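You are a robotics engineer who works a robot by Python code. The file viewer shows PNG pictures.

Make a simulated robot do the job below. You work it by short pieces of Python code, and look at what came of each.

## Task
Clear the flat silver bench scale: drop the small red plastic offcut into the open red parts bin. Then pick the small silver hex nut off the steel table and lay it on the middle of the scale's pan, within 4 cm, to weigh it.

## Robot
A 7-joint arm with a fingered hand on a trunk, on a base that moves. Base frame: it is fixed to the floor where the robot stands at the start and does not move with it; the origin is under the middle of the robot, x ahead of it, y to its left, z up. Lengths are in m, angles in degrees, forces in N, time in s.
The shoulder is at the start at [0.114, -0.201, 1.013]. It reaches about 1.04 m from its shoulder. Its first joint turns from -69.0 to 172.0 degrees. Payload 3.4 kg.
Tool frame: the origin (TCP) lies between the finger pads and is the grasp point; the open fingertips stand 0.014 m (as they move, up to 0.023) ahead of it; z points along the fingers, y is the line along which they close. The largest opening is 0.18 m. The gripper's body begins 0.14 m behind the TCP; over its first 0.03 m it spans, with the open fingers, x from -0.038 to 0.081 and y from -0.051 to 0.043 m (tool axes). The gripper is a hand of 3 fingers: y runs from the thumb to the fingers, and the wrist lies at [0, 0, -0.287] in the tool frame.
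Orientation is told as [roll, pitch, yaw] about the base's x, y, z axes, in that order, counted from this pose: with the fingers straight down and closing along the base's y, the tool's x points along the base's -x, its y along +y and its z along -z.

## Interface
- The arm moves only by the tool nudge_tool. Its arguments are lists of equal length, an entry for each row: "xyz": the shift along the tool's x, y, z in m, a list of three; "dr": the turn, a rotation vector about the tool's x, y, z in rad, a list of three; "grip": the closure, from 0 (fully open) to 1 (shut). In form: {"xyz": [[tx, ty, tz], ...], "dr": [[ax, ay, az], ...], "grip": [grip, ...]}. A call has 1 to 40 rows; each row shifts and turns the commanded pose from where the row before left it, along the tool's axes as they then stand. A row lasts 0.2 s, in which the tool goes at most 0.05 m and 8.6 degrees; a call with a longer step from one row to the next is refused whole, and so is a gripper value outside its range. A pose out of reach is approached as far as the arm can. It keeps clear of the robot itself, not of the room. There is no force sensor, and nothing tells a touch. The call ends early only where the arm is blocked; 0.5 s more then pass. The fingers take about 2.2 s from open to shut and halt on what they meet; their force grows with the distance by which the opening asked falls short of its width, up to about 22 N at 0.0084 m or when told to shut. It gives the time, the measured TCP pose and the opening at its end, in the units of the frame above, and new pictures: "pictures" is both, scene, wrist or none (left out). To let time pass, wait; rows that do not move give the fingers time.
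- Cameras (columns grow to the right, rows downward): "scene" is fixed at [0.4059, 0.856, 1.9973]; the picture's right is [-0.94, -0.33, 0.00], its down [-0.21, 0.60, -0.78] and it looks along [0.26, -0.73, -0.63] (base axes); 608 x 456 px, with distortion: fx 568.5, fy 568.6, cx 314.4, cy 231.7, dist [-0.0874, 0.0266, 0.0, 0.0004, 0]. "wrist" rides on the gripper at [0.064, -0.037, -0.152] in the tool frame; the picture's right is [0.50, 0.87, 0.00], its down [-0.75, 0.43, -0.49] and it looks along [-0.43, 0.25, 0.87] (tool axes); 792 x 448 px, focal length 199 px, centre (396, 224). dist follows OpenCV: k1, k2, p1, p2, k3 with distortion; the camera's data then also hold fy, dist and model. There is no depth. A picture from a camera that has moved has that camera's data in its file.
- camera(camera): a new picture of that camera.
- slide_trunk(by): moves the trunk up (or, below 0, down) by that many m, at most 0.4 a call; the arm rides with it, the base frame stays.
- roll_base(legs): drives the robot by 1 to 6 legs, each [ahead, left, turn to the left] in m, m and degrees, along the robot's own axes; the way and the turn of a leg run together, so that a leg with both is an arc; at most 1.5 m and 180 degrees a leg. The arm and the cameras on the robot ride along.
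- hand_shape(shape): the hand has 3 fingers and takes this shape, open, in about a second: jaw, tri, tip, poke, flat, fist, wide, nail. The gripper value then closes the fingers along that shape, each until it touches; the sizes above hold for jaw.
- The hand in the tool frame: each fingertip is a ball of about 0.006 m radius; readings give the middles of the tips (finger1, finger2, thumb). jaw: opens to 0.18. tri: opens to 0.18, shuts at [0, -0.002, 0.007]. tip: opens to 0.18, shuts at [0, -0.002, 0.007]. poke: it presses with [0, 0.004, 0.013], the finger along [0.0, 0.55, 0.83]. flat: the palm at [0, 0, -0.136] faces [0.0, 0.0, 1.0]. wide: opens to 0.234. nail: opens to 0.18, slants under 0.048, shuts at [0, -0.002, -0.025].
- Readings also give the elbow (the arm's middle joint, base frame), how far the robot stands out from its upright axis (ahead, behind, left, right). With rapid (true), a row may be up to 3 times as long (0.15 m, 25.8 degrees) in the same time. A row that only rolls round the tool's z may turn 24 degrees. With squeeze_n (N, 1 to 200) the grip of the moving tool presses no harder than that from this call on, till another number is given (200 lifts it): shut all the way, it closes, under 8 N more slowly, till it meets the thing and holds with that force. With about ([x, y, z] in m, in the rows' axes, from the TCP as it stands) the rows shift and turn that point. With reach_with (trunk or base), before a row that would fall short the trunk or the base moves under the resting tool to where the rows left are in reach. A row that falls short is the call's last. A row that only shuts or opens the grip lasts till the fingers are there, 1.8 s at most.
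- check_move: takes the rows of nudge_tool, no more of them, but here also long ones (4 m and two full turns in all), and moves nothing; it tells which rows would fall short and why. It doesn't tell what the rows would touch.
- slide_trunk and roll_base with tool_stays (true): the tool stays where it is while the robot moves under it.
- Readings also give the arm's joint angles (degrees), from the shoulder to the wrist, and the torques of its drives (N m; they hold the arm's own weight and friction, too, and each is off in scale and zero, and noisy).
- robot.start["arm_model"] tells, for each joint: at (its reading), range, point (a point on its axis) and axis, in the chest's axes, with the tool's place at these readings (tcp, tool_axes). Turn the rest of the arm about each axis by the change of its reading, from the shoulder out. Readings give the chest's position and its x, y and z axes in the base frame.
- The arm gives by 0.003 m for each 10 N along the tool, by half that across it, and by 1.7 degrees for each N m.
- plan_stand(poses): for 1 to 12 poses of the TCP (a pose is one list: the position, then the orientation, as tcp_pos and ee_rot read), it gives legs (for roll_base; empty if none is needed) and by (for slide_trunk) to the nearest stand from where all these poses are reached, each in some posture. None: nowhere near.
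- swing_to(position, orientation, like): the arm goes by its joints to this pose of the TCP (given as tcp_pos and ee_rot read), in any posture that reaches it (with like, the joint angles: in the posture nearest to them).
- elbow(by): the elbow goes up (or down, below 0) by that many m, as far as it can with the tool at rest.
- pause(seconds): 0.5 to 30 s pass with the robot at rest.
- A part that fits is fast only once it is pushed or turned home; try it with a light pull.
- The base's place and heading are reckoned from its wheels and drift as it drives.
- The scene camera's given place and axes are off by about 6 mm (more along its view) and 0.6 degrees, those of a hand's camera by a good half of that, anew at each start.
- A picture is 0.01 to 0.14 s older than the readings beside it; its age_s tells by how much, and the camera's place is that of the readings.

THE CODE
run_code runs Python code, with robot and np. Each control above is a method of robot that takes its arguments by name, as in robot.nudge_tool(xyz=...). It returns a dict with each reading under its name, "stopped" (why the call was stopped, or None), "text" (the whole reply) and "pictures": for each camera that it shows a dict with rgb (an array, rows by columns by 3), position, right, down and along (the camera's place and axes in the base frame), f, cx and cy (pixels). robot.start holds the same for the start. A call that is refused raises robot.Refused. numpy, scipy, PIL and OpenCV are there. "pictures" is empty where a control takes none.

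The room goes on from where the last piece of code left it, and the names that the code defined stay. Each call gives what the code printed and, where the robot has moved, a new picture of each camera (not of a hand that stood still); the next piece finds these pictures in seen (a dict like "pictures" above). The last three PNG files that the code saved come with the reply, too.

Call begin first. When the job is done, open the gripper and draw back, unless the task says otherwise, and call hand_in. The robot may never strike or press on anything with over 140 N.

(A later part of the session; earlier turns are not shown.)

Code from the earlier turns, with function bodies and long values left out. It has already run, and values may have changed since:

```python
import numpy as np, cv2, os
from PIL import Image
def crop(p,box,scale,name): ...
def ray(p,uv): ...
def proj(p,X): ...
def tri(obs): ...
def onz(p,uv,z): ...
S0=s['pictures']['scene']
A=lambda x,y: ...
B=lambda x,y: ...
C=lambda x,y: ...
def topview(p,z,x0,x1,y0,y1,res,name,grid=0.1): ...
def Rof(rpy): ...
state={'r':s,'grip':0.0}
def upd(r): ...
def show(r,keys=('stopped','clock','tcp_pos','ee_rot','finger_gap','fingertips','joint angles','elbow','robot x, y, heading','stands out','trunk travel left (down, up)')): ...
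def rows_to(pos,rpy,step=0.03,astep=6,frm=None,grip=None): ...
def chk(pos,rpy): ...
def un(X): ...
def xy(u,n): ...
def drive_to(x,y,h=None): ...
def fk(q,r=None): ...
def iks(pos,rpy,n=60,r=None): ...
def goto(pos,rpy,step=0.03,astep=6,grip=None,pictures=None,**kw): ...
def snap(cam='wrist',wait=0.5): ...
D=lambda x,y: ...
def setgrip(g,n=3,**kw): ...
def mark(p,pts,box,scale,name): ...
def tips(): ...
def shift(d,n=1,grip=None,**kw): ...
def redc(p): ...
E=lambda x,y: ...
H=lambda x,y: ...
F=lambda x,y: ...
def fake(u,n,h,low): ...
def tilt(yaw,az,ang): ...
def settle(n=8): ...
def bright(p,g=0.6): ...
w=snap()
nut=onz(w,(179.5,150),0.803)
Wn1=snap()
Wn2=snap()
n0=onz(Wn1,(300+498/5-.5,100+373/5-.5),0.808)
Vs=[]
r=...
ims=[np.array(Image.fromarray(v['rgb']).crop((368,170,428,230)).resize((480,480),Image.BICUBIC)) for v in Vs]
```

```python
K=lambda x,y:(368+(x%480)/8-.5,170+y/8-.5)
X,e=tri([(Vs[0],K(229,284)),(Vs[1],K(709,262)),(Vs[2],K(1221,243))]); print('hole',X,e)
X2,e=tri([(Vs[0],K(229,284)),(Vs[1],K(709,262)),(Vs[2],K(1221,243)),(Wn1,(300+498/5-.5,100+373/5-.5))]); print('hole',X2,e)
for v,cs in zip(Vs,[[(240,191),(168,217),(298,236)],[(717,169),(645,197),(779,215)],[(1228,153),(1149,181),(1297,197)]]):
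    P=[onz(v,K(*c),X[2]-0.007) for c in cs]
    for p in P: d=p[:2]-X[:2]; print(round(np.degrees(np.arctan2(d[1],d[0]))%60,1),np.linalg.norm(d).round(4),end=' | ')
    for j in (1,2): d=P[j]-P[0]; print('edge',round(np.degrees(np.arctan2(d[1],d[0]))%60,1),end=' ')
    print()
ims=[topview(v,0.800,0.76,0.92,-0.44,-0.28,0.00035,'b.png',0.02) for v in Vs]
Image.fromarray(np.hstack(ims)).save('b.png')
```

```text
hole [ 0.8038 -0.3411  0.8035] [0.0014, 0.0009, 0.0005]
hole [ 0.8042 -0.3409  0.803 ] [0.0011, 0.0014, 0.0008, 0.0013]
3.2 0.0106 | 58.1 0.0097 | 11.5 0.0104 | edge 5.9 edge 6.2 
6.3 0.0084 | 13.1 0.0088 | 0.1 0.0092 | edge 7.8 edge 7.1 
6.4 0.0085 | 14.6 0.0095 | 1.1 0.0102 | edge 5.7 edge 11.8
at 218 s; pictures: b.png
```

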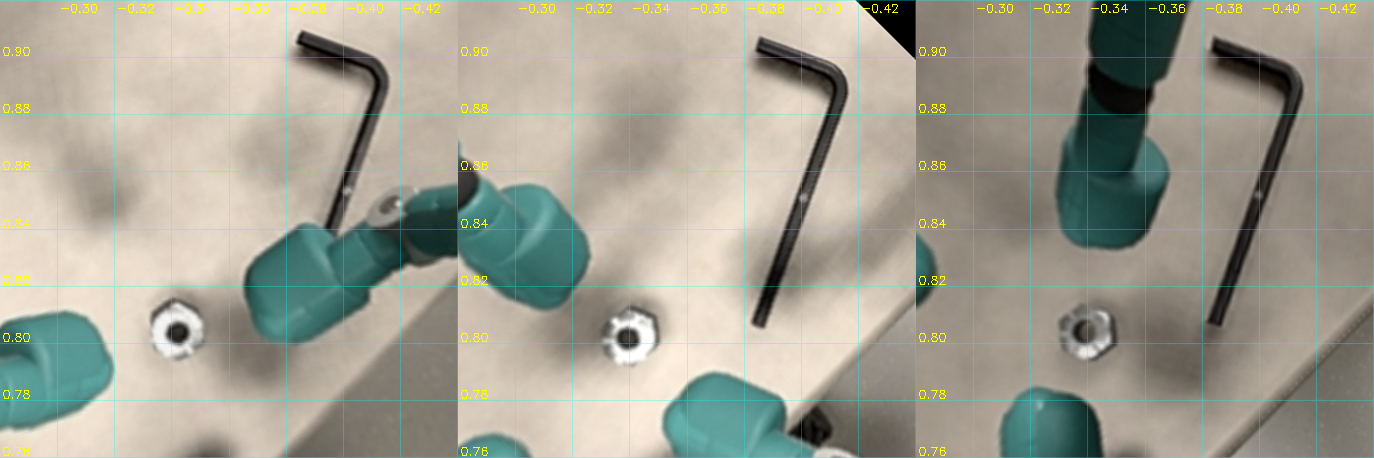

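```python
NP=np.array([0.8040,-0.3410])
r=goto([*NP,0.83],[0,0,127],astep=7); setgrip(0.84)
r=goto([*NP,0.797],[0,0,127],step=0.006); settle(); w=snap(wait=0); show(state['r'])
tp=np.array(state['r']['tcp_pos'])
mark(w,tips()+[[*NP,0.8035],[*tp[:2],0.8035]],(348,160,448,260),9,'a.png')
```

```text
grip 0.84 0.0286 [[0.0178, 0.0102, -0.0252], [-0.0183, 0.0102, -0.0244], [-0.0008, -0.0212, -0.0255]] None
settled after 1 [ 0.804  -0.3402  0.7955] [0.1, 0.0, 126.9] [0.1394, -0.455, 46.0]
  stopped None
  clock 225.0
  tcp_pos [0.804, -0.3402, 0.7955]
  ee_rot [0.1, 0.0, 126.9]
  finger_gap 0.029
  fingertips [[0.0178, 0.0102, -0.0252], [-0.0184, 0.0109, -0.0248], [-0.0008, -0.0212, -0.0255]]
  joint angles [80.9, 64.8, -93.1, 82.2, -93.7, 75.6, 27.6]
  elbow [0.6768, -0.6655, 1.1758]
  robot x, y, heading [0.1394, -0.455, 46.0]
  stands out [0.639, 0.282, 0.269, 0.609]
  trunk travel left (down, up) [-0.326, 0.217]
at 225 s; pictures: scene, wrist, a.png
```

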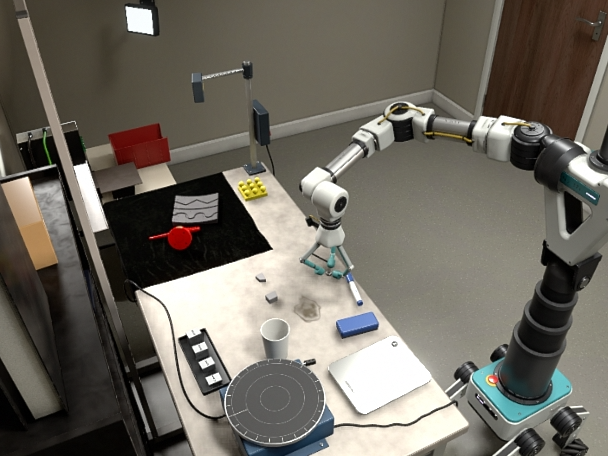

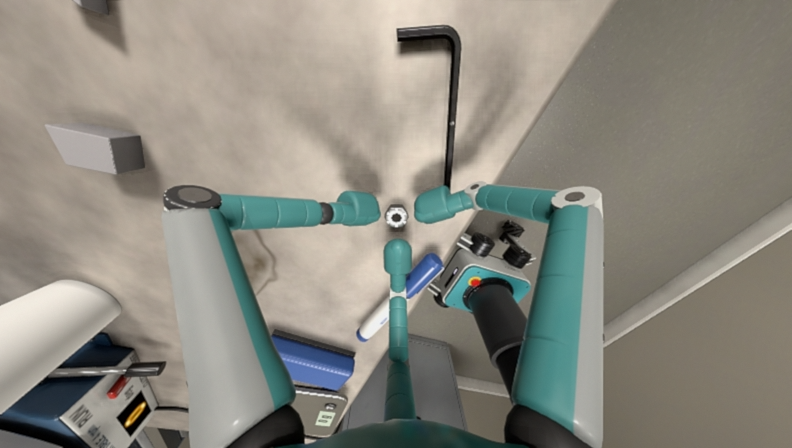

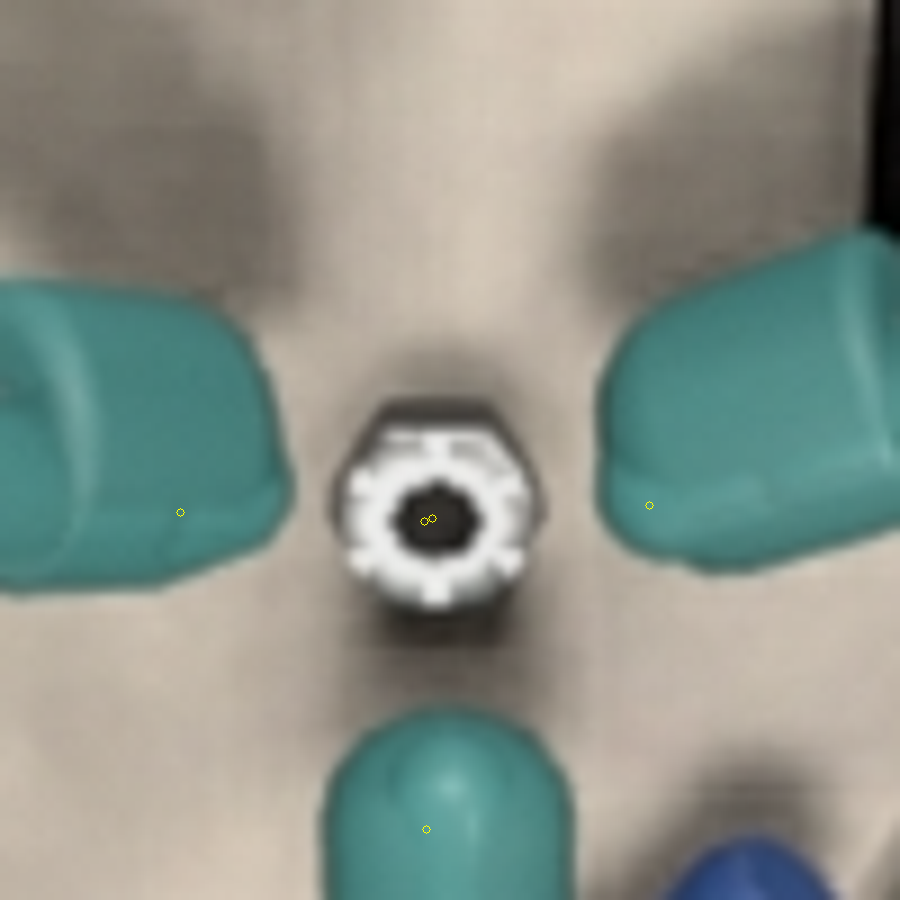

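```python
def nutc(p,box=(380,205,415,245)):
    g=p['rgb'][box[1]:box[3],box[0]:box[2]].astype(float).mean(2)
    return g
def look():
    r=state['r']; print(r['tcp_pos'],r['ee_rot'],r['fingertips'],r['joint torques'][:6])
right=np.array(w['right']); 
shift([*(-0.0007*right[:2]),-0.008],2); upd(robot.pause(seconds=0.7)); look()
seq=[snap(wait=0)]
for i in range(3):
    shift([0,0,-0.002],1); upd(robot.pause(seconds=0.7)); look(); seq.append(snap(wait=0))
def strip(seq,name,box=(358,180,438,260),sz=400):
    Image.fromarray(np.hstack([np.array(Image.fromarray(v['rgb']).crop(box).resize((sz,sz),Image.BICUBIC)) for v in seq])).save(name)
strip(seq,'a.png')
```

```text
[0.8025, -0.3406, 0.7885] [0.1, 0.2, 126.8] [[0.0178, 0.0102, -0.0252], [-0.0184, 0.0109, -0.0248], [-0.0008, -0.0212, -0.0255]] [18.96, 2.71, 7.29, 0.12, 0.99, -0.22]
[0.8029, -0.339, 0.7869] [0.1, 0.1, 126.9] [[0.0178, 0.0102, -0.0252], [-0.0184, 0.0109, -0.0248], [-0.0008, -0.0212, -0.0255]] [18.77, 2.38, 7.38, 0.16, 0.98, -0.22]
[0.8047, -0.3405, 0.7837] [0.1, 0.1, 126.8] [[0.0178, 0.0102, -0.0252], [-0.0184, 0.0109, -0.0248], [-0.0008, -0.0212, -0.0255]] [18.87, 2.64, 7.3, 0.22, 0.99, -0.23]
[0.8042, -0.3403, 0.7824] [0.0, 0.1, 126.8] [[0.0178, 0.0102, -0.0252], [-0.0184, 0.0109, -0.0248], [-0.0008, -0.0212, -0.0255]] [18.23, 2.79, 6.93, 0.28, 0.98, -0.17]
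at 230 s; pictures: scene, wrist, a.png
```

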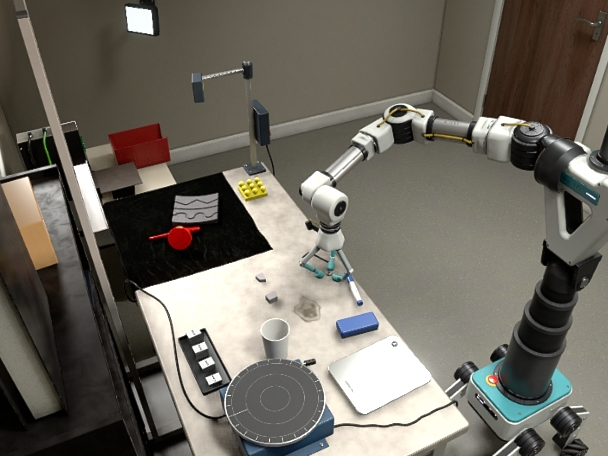

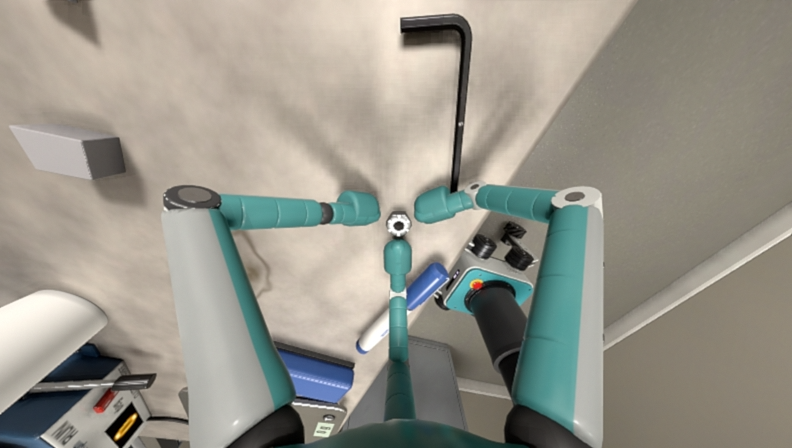

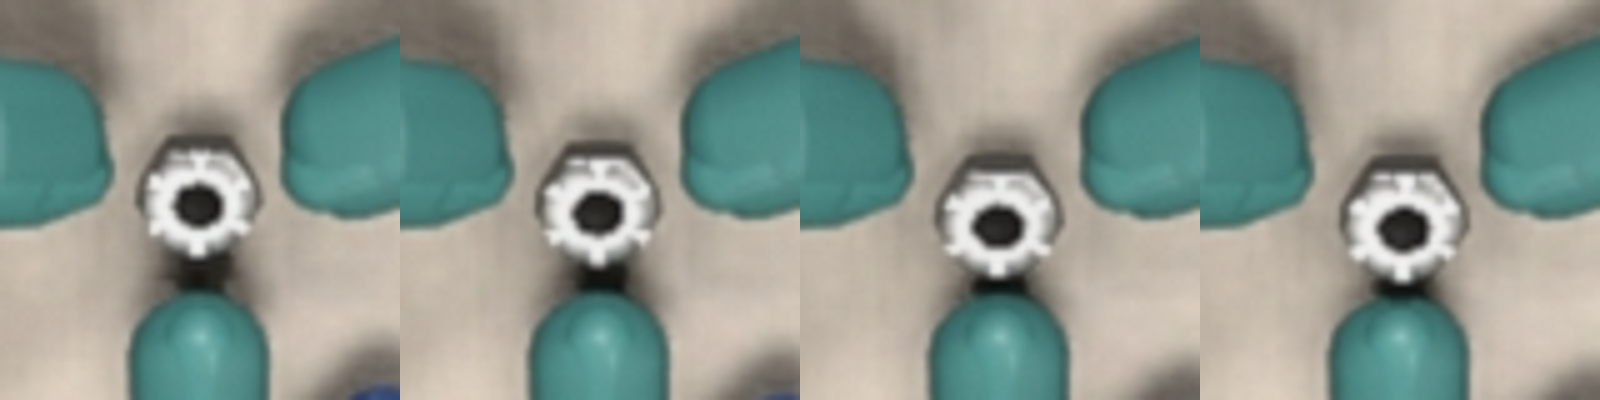

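```python
shift([0,0,-0.001],1); upd(robot.pause(seconds=0.7)); look(); seq.append(snap(wait=0))
for i in range(2): upd(robot.pause(seconds=0.5)); look()
strip(seq[-3:],'a.png')
```

```text
[0.8039, -0.3405, 0.7826] [-0.1, 0.1, 126.8] [[0.0178, 0.0102, -0.0252], [-0.0184, 0.0109, -0.0248], [0.0003, -0.0185, -0.0253]] [16.34, 2.78, 6.0, 0.39, 0.86, -0.06]
[0.8042, -0.3402, 0.7823] [-0.1, 0.1, 126.8] [[0.0178, 0.0102, -0.0252], [-0.0184, 0.0109, -0.0248], [0.0002, -0.0205, -0.0249]] [17.27, 2.57, 6.51, -0.07, 0.58, -0.31]
[0.8044, -0.3402, 0.7822] [0.0, 0.0, 126.9] [[0.0178, 0.0102, -0.0252], [-0.0184, 0.0109, -0.0248], [0.0002, -0.0205, -0.0249]] [18.02, 3.32, 6.65, -0.14, 0.54, -0.09]
at 233 s; pictures: scene, wrist, a.png
```

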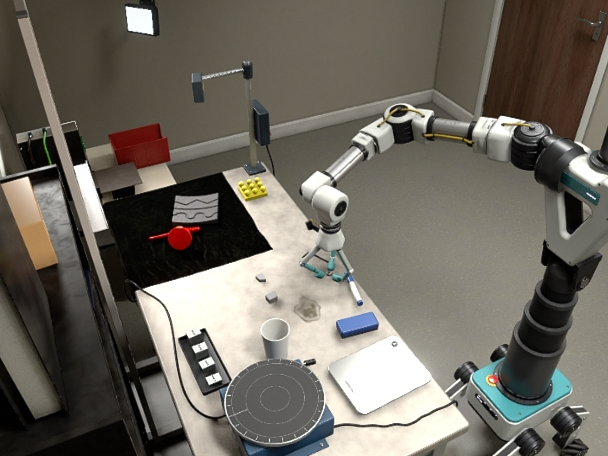

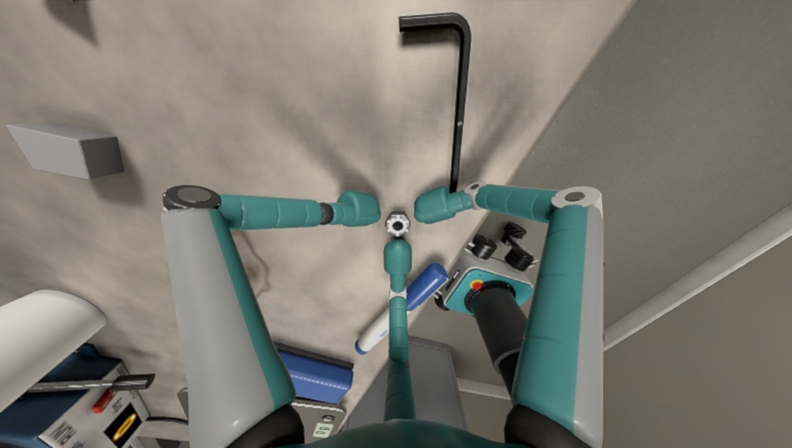

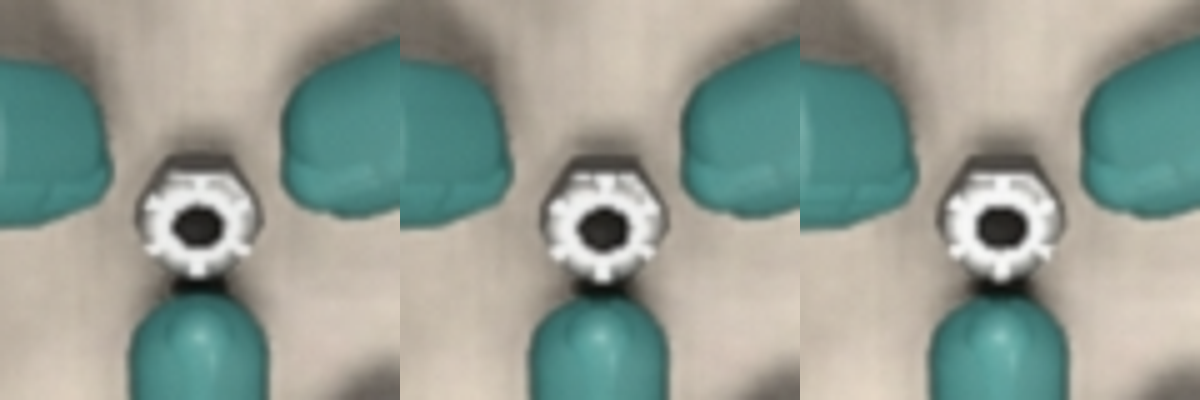

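```python
shift([0,0,0.0005],1)
r=setgrip(1.0,n=6,squeeze_n=5); look()
s2=[snap(wait=0)]
for i in range(2):
    upd(robot.pause(seconds=1.0)); look(); print(state['r']['finger_gap']); s2.append(snap(wait=0))
strip(s2,'a.png')
```

```text
grip 1.0 0.0135 [[0.0104, 0.0061, -0.0244], [-0.0111, 0.0056, -0.0253], [0.0, -0.0126, -0.0257]] None
[0.8038, -0.3413, 0.7819] [0.1, 0.0, 126.8] [[0.0104, 0.0061, -0.0244], [-0.0111, 0.0056, -0.0253], [0.0, -0.0126, -0.0257]] [18.97, 2.23, 7.37, 0.27, 0.99, -0.23]
[0.8038, -0.3412, 0.782] [0.1, 0.0, 126.9] [[0.0104, 0.0061, -0.0244], [-0.0111, 0.0056, -0.0253], [0.0, -0.0126, -0.0257]] [18.73, 2.46, 7.38, 0.15, 1.01, -0.23]
0.0135
[0.8038, -0.3413, 0.782] [0.1, 0.0, 126.9] [[0.0104, 0.0061, -0.0244], [-0.0111, 0.0056, -0.0253], [0.0, -0.0126, -0.0257]] [18.76, 2.61, 7.28, 0.15, 0.99, -0.22]
0.0134
at 237 s; pictures: scene, wrist, a.png
```

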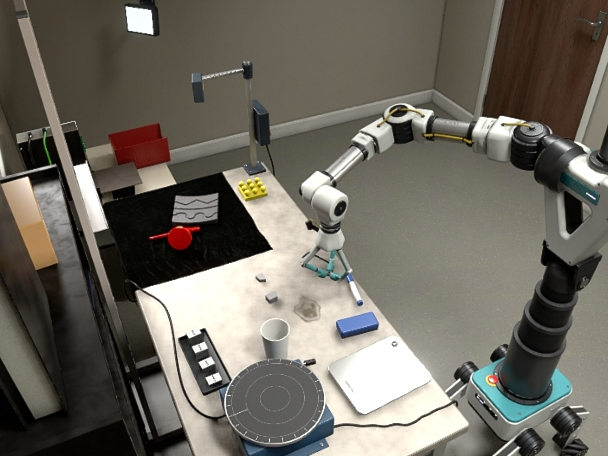

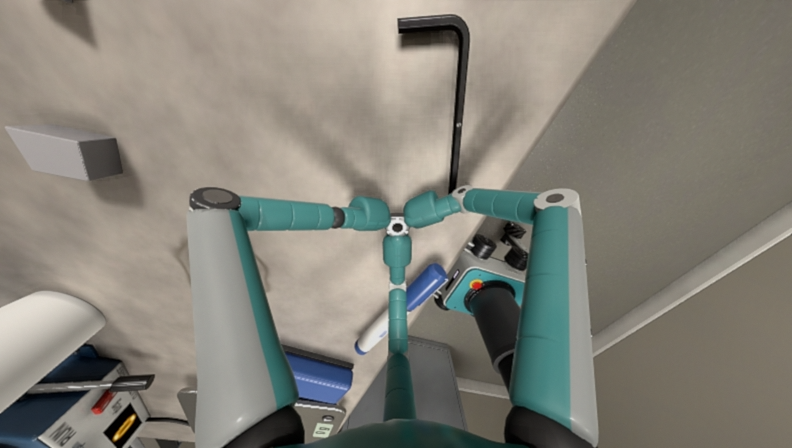

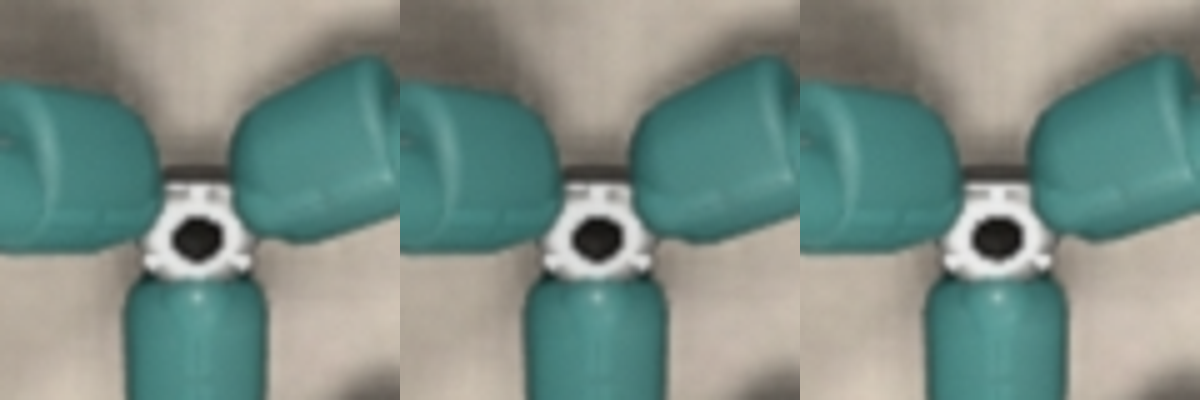

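```python
s3=[]
shift([0,0,0.008],2); upd(robot.pause(seconds=1.0)); look(); print(state['r']['finger_gap']); s3.append(snap(wait=0))
shift([0,0,0.008],1); upd(robot.pause(seconds=2.0)); look(); print(state['r']['finger_gap']); s3.append(snap(wait=0))
upd(robot.pause(seconds=5.0)); print(state['r']['finger_gap']); s3.append(snap(wait=0))
strip(s3,'a.png')
Sx=snap('scene',0); crop(Sx,(280,210,390,320),8,'b.png')
```

```text
[0.8035, -0.3389, 0.789] [0.1, 0.0, 126.9] [[0.0104, 0.0061, -0.0244], [-0.0111, 0.0056, -0.0253], [0.0, -0.0126, -0.0257]] [18.7, 2.26, 7.41, 0.18, 1.0, -0.23]
0.0134
[0.8032, -0.3417, 0.7974] [0.2, 0.2, 126.8] [[0.0104, 0.0061, -0.0244], [-0.0111, 0.0056, -0.0253], [0.0, -0.0126, -0.0257]] [18.62, 2.09, 7.51, 0.11, 1.01, -0.23]
0.0134
0.0136
at 247 s; pictures: scene, wrist, a.png, b.png
```

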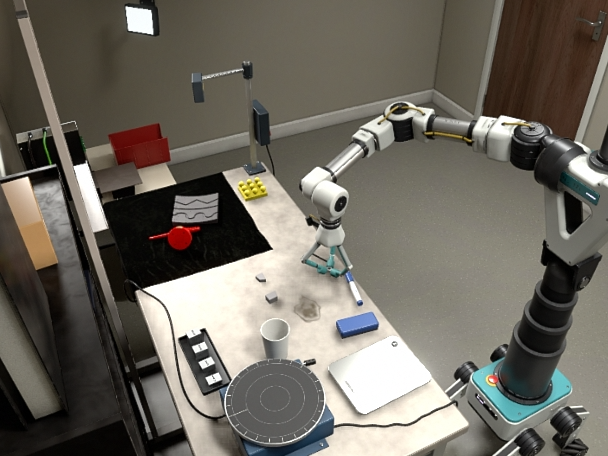

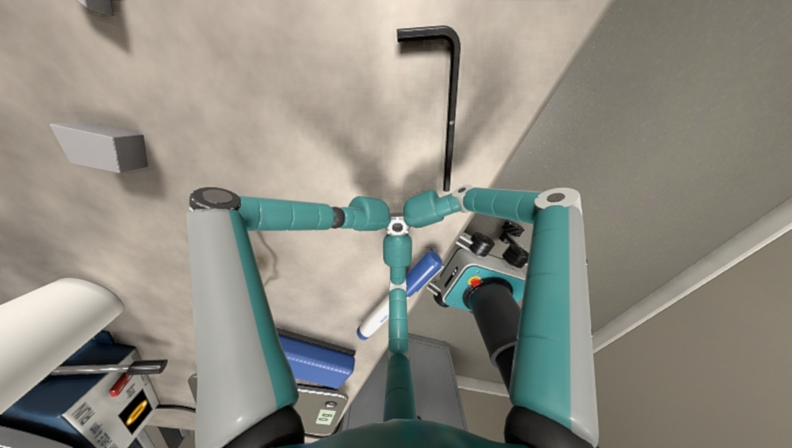

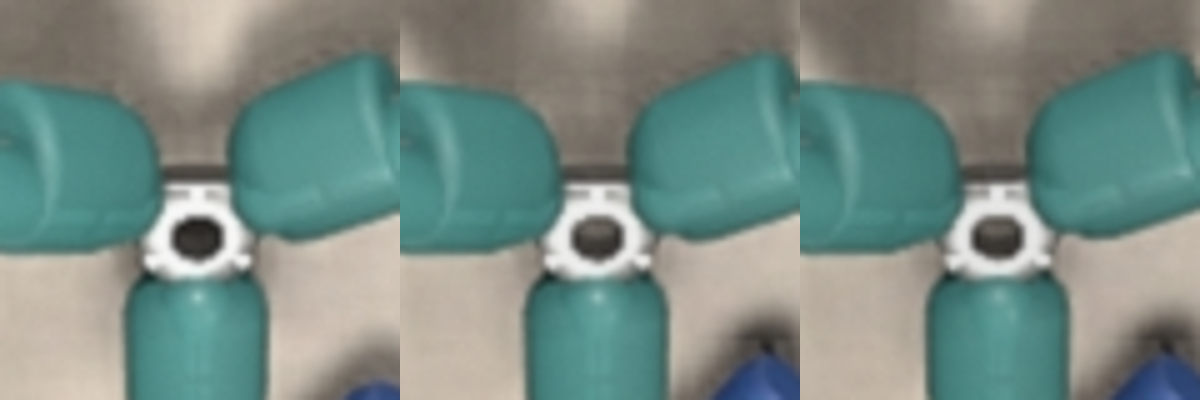

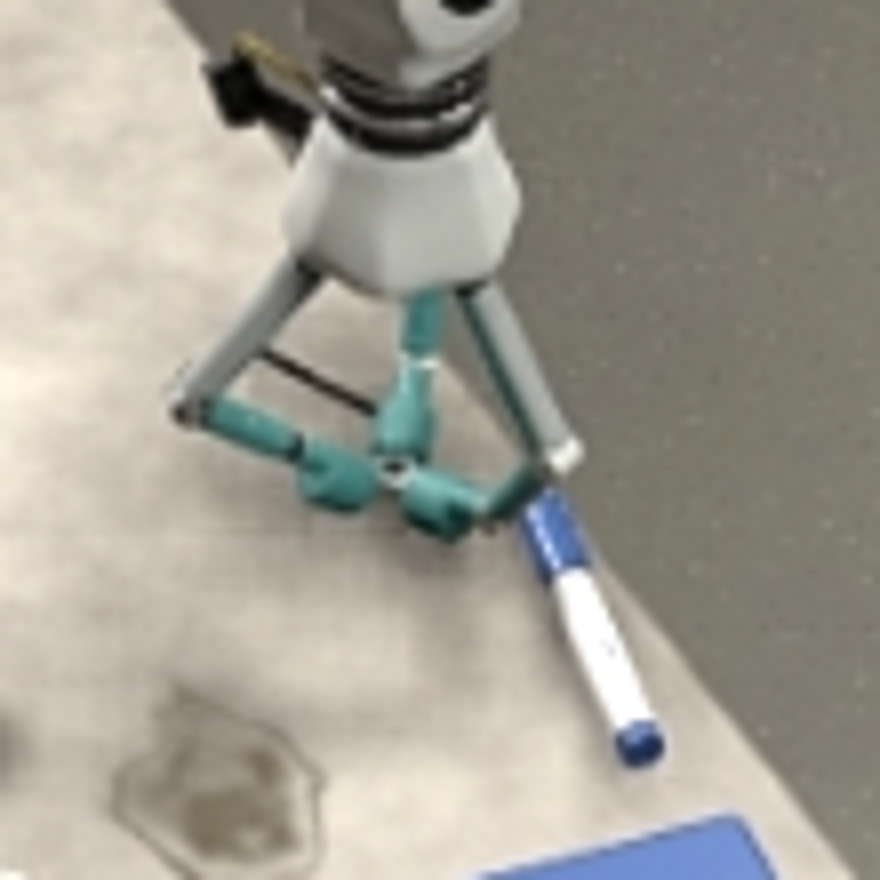

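```python
shift([0,0,0.088],11)
chk([0.555,-0.015,0.885],[0,0,127])
r=goto([0.555,-0.015,0.885],[0,0,127],step=0.012); settle(); show(state['r'])
Ws1=snap(wait=0)
a=topview(Ws1,0.818,0.40,0.72,-0.18,0.14,0.0004,'a.png',0.02)
```

```text
every row is in reach
fingertips at the last pose, as now bent (base frame): [[0.556, -0.029, 0.909], [0.542, -0.011, 0.909], [0.563, -0.009, 0.91]]
settled after 1 [ 0.5531 -0.0163  0.8821] [0.2, 0.0, 127.2] [0.1394, -0.4551, 46.0]
  stopped None
  clock 257.8
  tcp_pos [0.5531, -0.0163, 0.8821]
  ee_rot [0.2, 0.0, 127.2]
  finger_gap 0.013
  fingertips [[0.0112, 0.006, -0.0253], [-0.011, 0.0075, -0.0256], [0.0, -0.0126, -0.0257]]
  joint angles [88.6, 18.8, -89.8, 70.7, -93.6, 87.7, 61.0]
  elbow [0.6322, -0.3622, 1.1927]
  robot x, y, heading [0.1394, -0.4551, 46.0]
  stands out [0.706, 0.281, 0.269, 0.37]
  trunk travel left (down, up) [-0.326, 0.217]
at 258 s; pictures: scene, wrist, a.png
```

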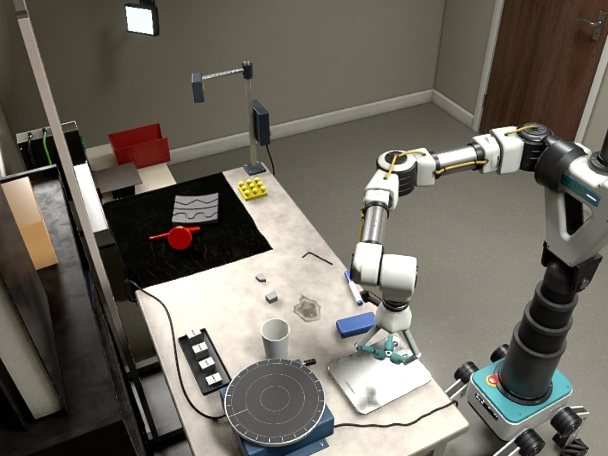

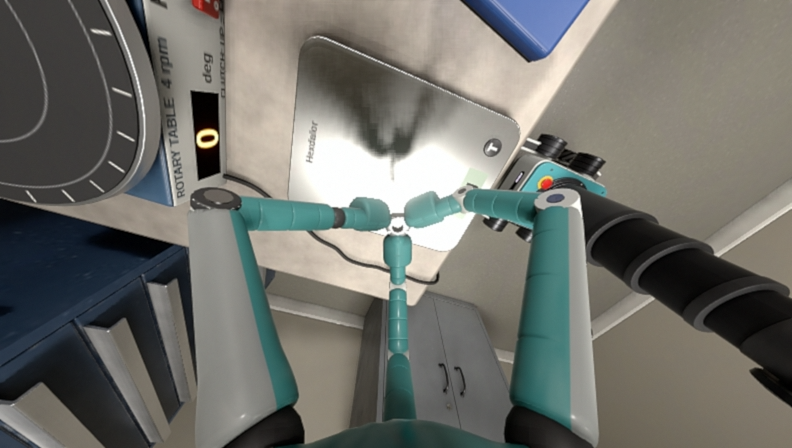

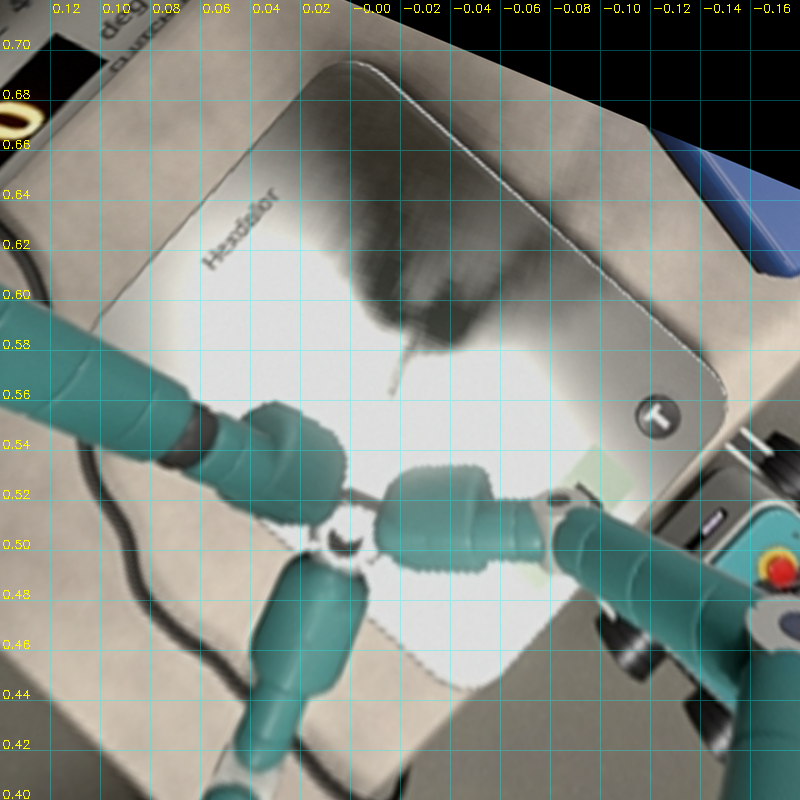

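```python
SC=np.array([0.571,-0.022])
r=goto([*SC,0.86],[0,0,60],step=0.01,astep=4); settle()
r=goto([*SC,0.812],[0,0,60],step=0.005); settle(); look(); print(state['r']['finger_gap'])
Ws2=snap(wait=0)
a=topview(Ws2,0.818,0.40,0.72,-0.18,0.14,0.0004,'a.png',0.02)
```

```text
settled after 2 [ 0.5712 -0.0208  0.8615] [0.2, -0.2, 60.2] [0.1394, -0.455, 46.0]
settled after 2 [ 0.5712 -0.0221  0.8129] [-0.4, 0.0, 59.8] [0.1394, -0.455, 46.0]
[0.5712, -0.0221, 0.8129] [-0.4, 0.0, 59.8] [[0.0112, 0.006, -0.0253], [-0.0114, 0.0073, -0.0249], [-0.0004, -0.0123, -0.0259]] [26.99, -1.16, 7.0, 0.81, 1.07, -0.18]
0.0139
at 268 s; pictures: scene, wrist, a.png
```

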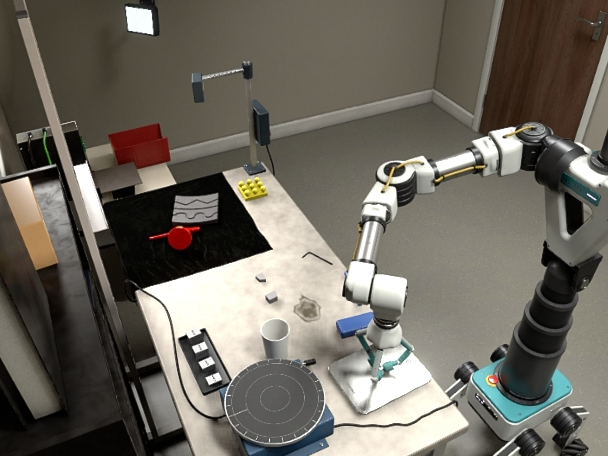

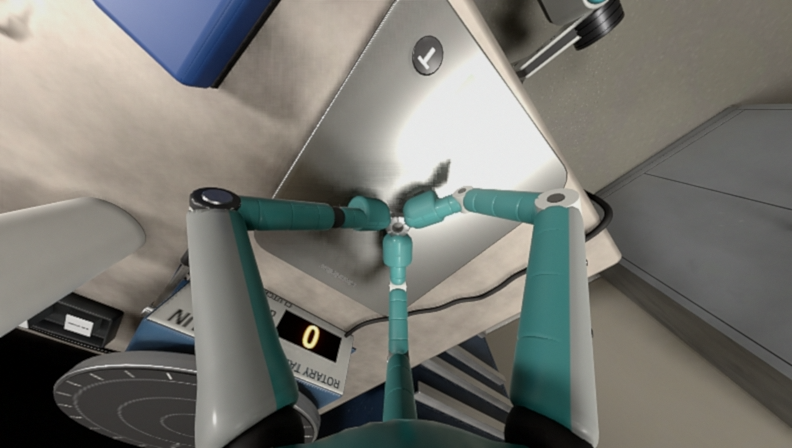

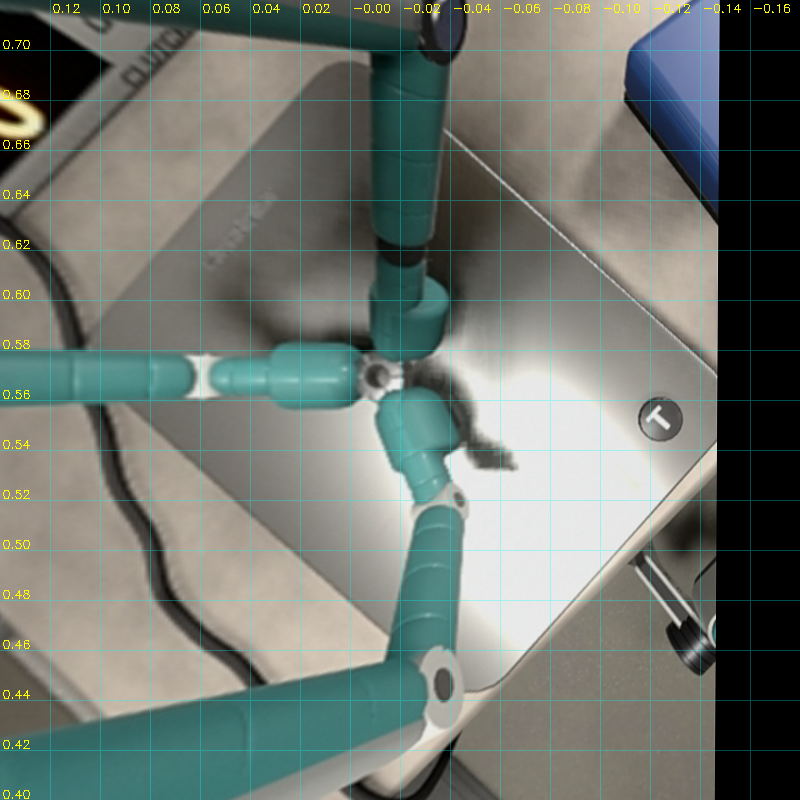

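```python
shift([0,0,-0.005],2); upd(robot.pause(seconds=1.0)); look()
base=np.array(state['r']['joint torques'])
for i in range(7):
    shift([0,0,-0.001],1); upd(robot.pause(seconds=0.6)); t=np.array(state['r']['joint torques']); print(state['r']['tcp_pos'],(t-base).round(2),state['r']['finger_gap'])
    if t[0]-base[0]<-0.9 and t[2]-base[2]<-0.25: print('touch'); break
w=snap(wait=0); strip([Ws2,w],'a.png')
```

```text
[0.5717, -0.0234, 0.8076] [-0.4, 0.0, 59.8] [[0.0112, 0.006, -0.0253], [-0.0114, 0.0057, -0.0252], [-0.0004, -0.0123, -0.0259]] [27.25, -0.96, 7.09, 0.9, 1.05, -0.19]
[0.5714, -0.024, 0.8071] [-0.27 -0.02  0.02 -0.03  0.    0.   -0.01] 0.0138
[0.5714, -0.0239, 0.8072] [-0.14 -0.31 -0.07  0.   -0.02 -0.02  0.01] 0.0138
[0.5706, -0.0228, 0.8054] [-0.73 -0.36  0.04 -0.28  0.06 -0.04 -0.03] 0.0133
[0.5706, -0.0241, 0.8044] [-0.12  0.   -0.01 -0.1   0.01 -0.02  0.01] 0.0133
[0.5714, -0.0234, 0.8035] [-0.08 -0.53 -0.06  0.22  0.    0.    0.01] 0.0141
[0.5714, -0.0234, 0.8035] [-0.19  0.04 -0.05  0.1   0.   -0.03  0.03] 0.0139
[0.5714, -0.022, 0.8009] [-0.11  0.16 -0.03  0.12  0.01 -0.01  0.01] 0.0136
at 278 s; pictures: scene, wrist, a.png
```

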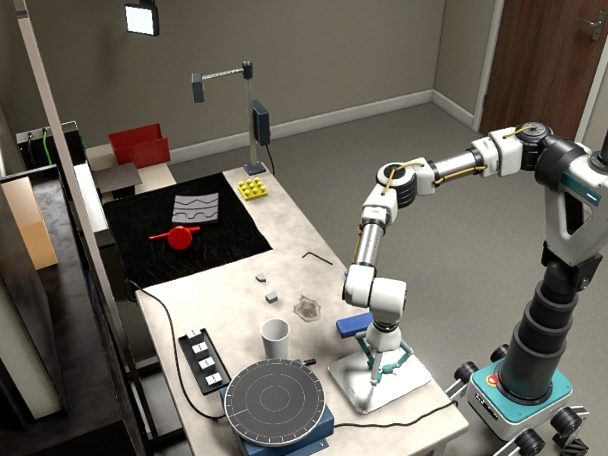

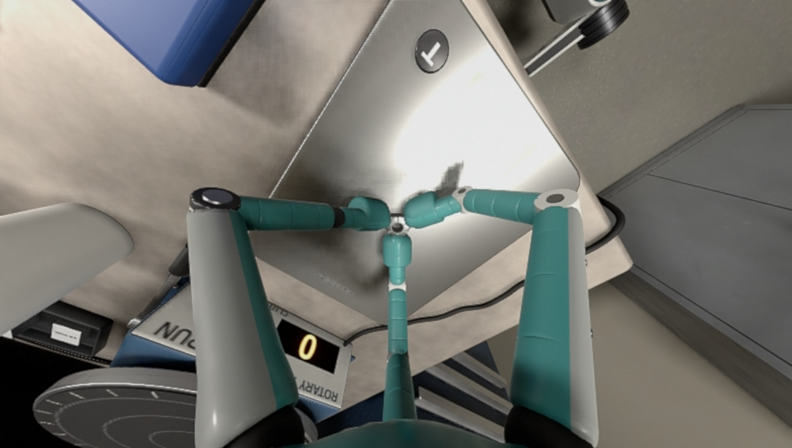

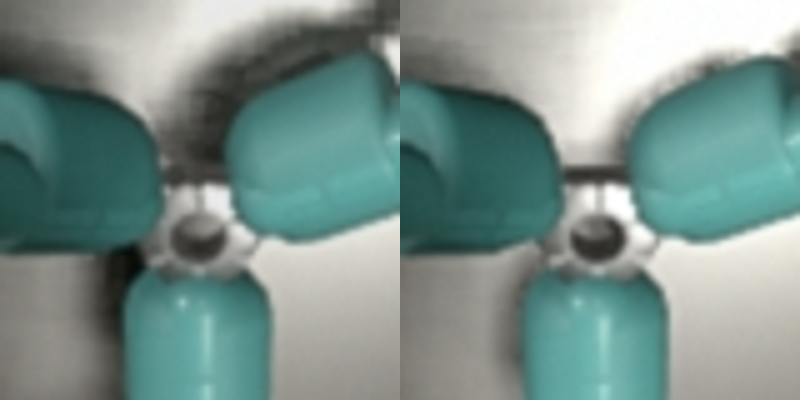

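```python
for i in range(4):
    shift([0,0,-0.001],1); upd(robot.pause(seconds=0.6)); t=np.array(state['r']['joint torques']); print(state['r']['tcp_pos'],(t-base).round(2),state['r']['finger_gap'])
    if t[0]-base[0]<-0.7 and t[2]-base[2]<-0.2: print('touch'); break
w2=snap(wait=0); strip([w,w2],'a.png')
```

```text
[0.571, -0.0229, 0.8004] [-0.13  0.13 -0.02  0.17  0.01  0.    0.01] 0.0136
[0.571, -0.0229, 0.8005] [-0.08 -0.36  0.01  0.08  0.01 -0.02  0.01] 0.0136
[0.5712, -0.0227, 0.7992] [-2.11  0.09 -0.84  0.21 -0.02  0.07  0.01] 0.0135
touch
at 281 s; pictures: scene, wrist, a.png
```

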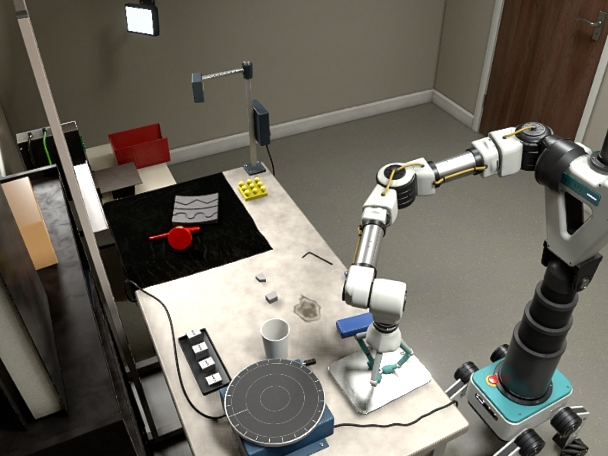

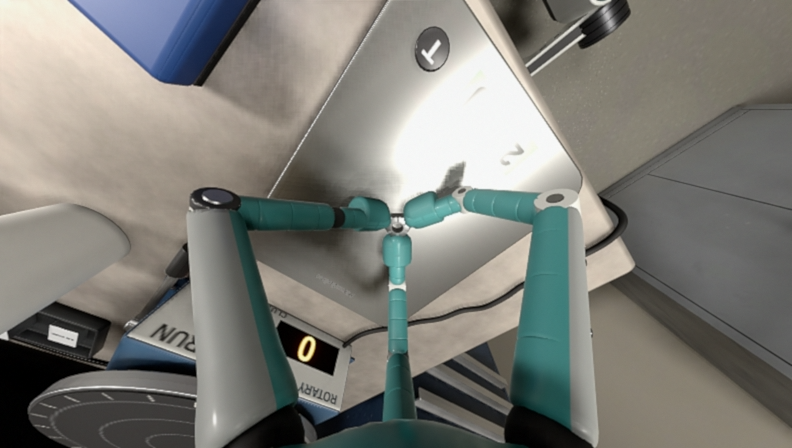

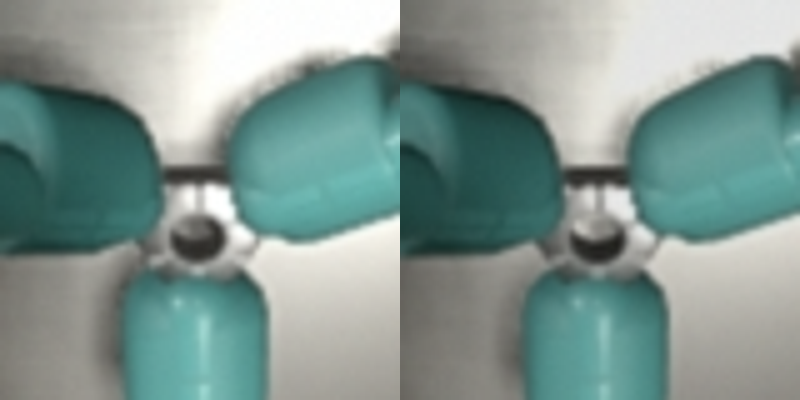

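```python
shift([0,0,0.001],1); upd(robot.pause(seconds=0.5))
setgrip(0.88,n=4); setgrip(0.81,n=4); w3=snap(wait=1.0); look()
shift([0,0,0.024],4); w4=snap(wait=0.5)
shift([0,0,0.10],6); w5=snap(wait=1.0); show(state['r'])
strip([w3,w4],'a.png')
a=topview(w5,0.822,0.40,0.72,-0.18,0.14,0.0004,'b.png',0.02)
```

```text
grip 0.88 0.0221 [[0.0136, 0.0077, -0.0251], [-0.0142, 0.0075, -0.0249], [0.0003, -0.0166, -0.0265]] None
grip 0.81 0.0349 [[0.0202, 0.0118, -0.025], [-0.0202, 0.0128, -0.0244], [-0.0003, -0.0255, -0.0235]] None
[0.5722, -0.0227, 0.8005] [-0.5, 0.0, 59.8] [[0.0202, 0.0118, -0.025], [-0.0202, 0.0128, -0.0244], [-0.0002, -0.0229, -0.025]] [24.87, -1.89, 6.33, 1.11, 1.22, -0.35]
  stopped None
  clock 290.4
  tcp_pos [0.5722, -0.0221, 0.9249]
  ee_rot [-0.4, 0.0, 59.8]
  finger_gap 0.0335
  fingertips [[0.0202, 0.0118, -0.025], [-0.0202, 0.0128, -0.0244], [-0.0002, -0.0229, -0.025]]
  joint angles [91.0, 20.4, -87.5, 70.7, -92.9, 91.4, 126.8]
  elbow [0.6409, -0.3685, 1.2101]
  robot x, y, heading [0.1394, -0.455, 46.0]
  stands out [0.712, 0.281, 0.269, 0.383]
  trunk travel left (down, up) [-0.326, 0.217]
at 290 s; pictures: scene, wrist, a.png, b.png
```

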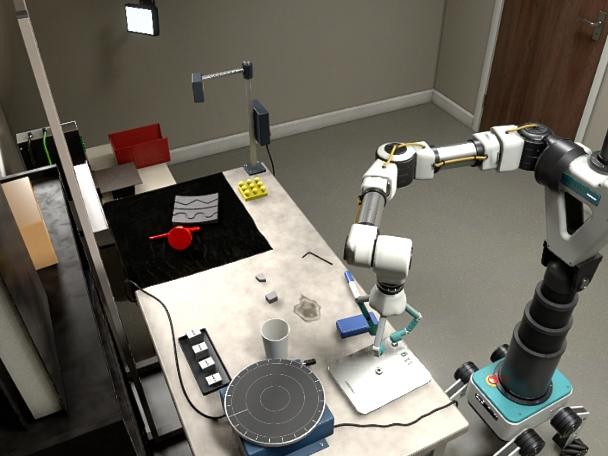

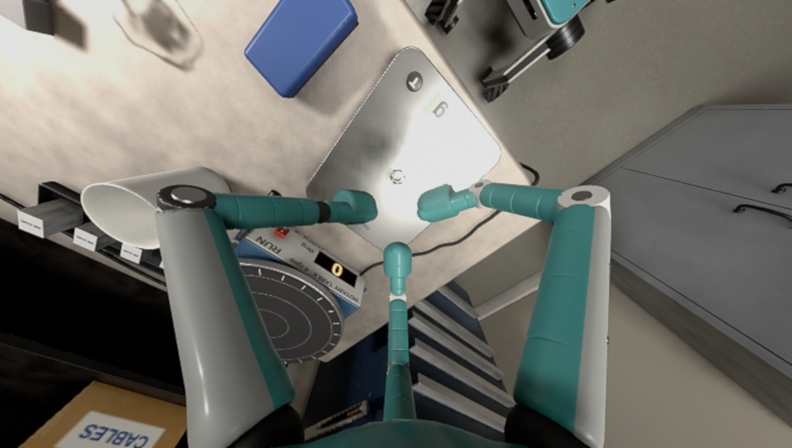

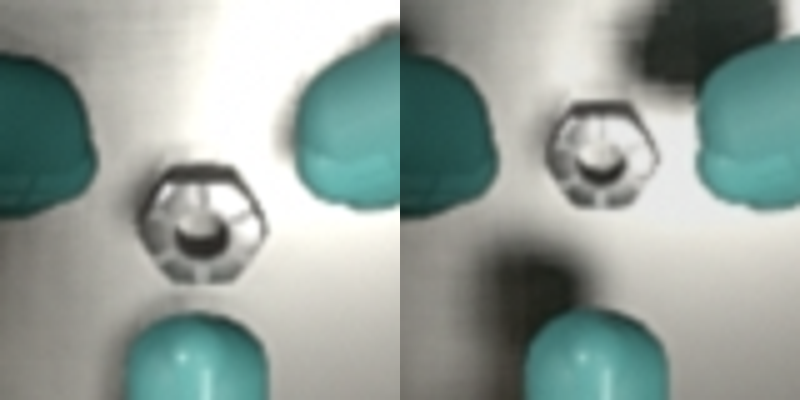

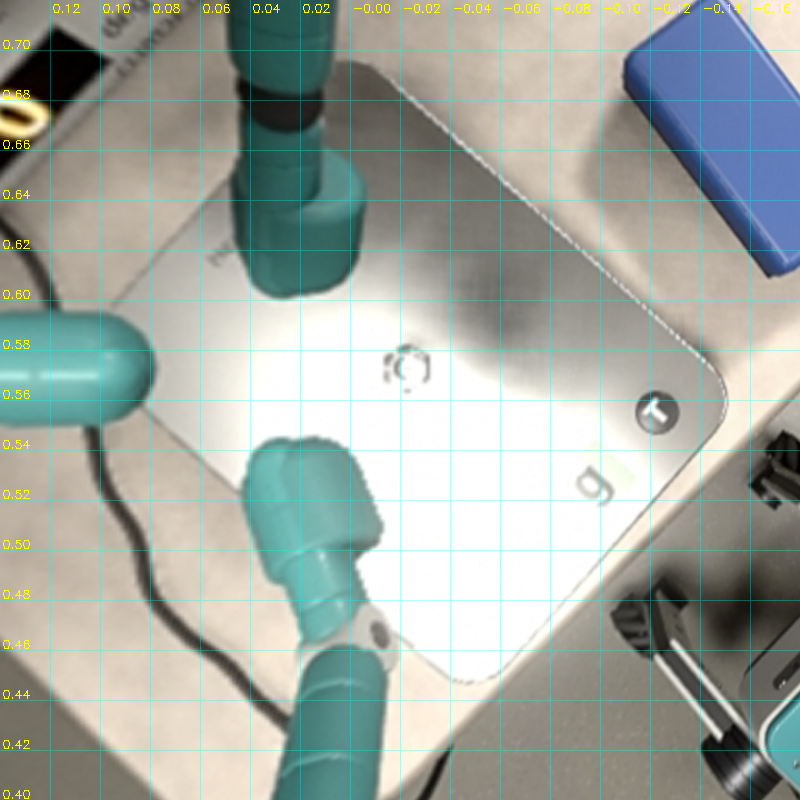

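```python
shift([0,0,0.06],3)
setgrip(0.0,n=3,squeeze_n=200)
r=goto([0.55,-0.17,1.0],[0,0,50],step=0.02); wf=snap(wait=1.0)
a=topview(wf,0.820,0.40,0.72,-0.18,0.14,0.0004,'a.png',0.02)
r=goto([0.58,-0.44,1.10],[0,0,50],step=0.025); settle(); show(state['r'])
Sf=snap('scene',0)
box=(90,110,480,456)
Image.fromarray(np.hstack([np.array(Image.fromarray(p['rgb']).crop(box).resize((780,692),Image.BICUBIC)) for p in (S0,Sf)])).save('b.png')
```

```text
grip 0.0 0.1799 [[0.084, 0.0477, 0.0081], [-0.0836, 0.0485, 0.0083], [0.0003, -0.096, 0.0072]] None
settled after 2 [ 0.583  -0.4402  1.1002] [0.1, -0.1, 50.1] [0.1395, -0.455, 46.0]
  stopped None
  clock 301.5
  tcp_pos [0.583, -0.4402, 1.1002]
  ee_rot [0.1, -0.1, 50.1]
  finger_gap 0.1799
  fingertips [[0.084, 0.0477, 0.0081], [-0.0836, 0.0485, 0.0083], [0.0003, -0.096, 0.0072]]
  joint angles [103.1, 79.9, -71.9, 125.2, -71.6, 111.7, 135.5]
  elbow [0.6427, -0.7551, 1.2499]
  robot x, y, heading [0.1395, -0.455, 46.0]
  stands out [0.424, 0.282, 0.269, 0.657]
  trunk travel left (down, up) [-0.326, 0.217]
at 301 s; pictures: scene, wrist, a.png, b.png
```

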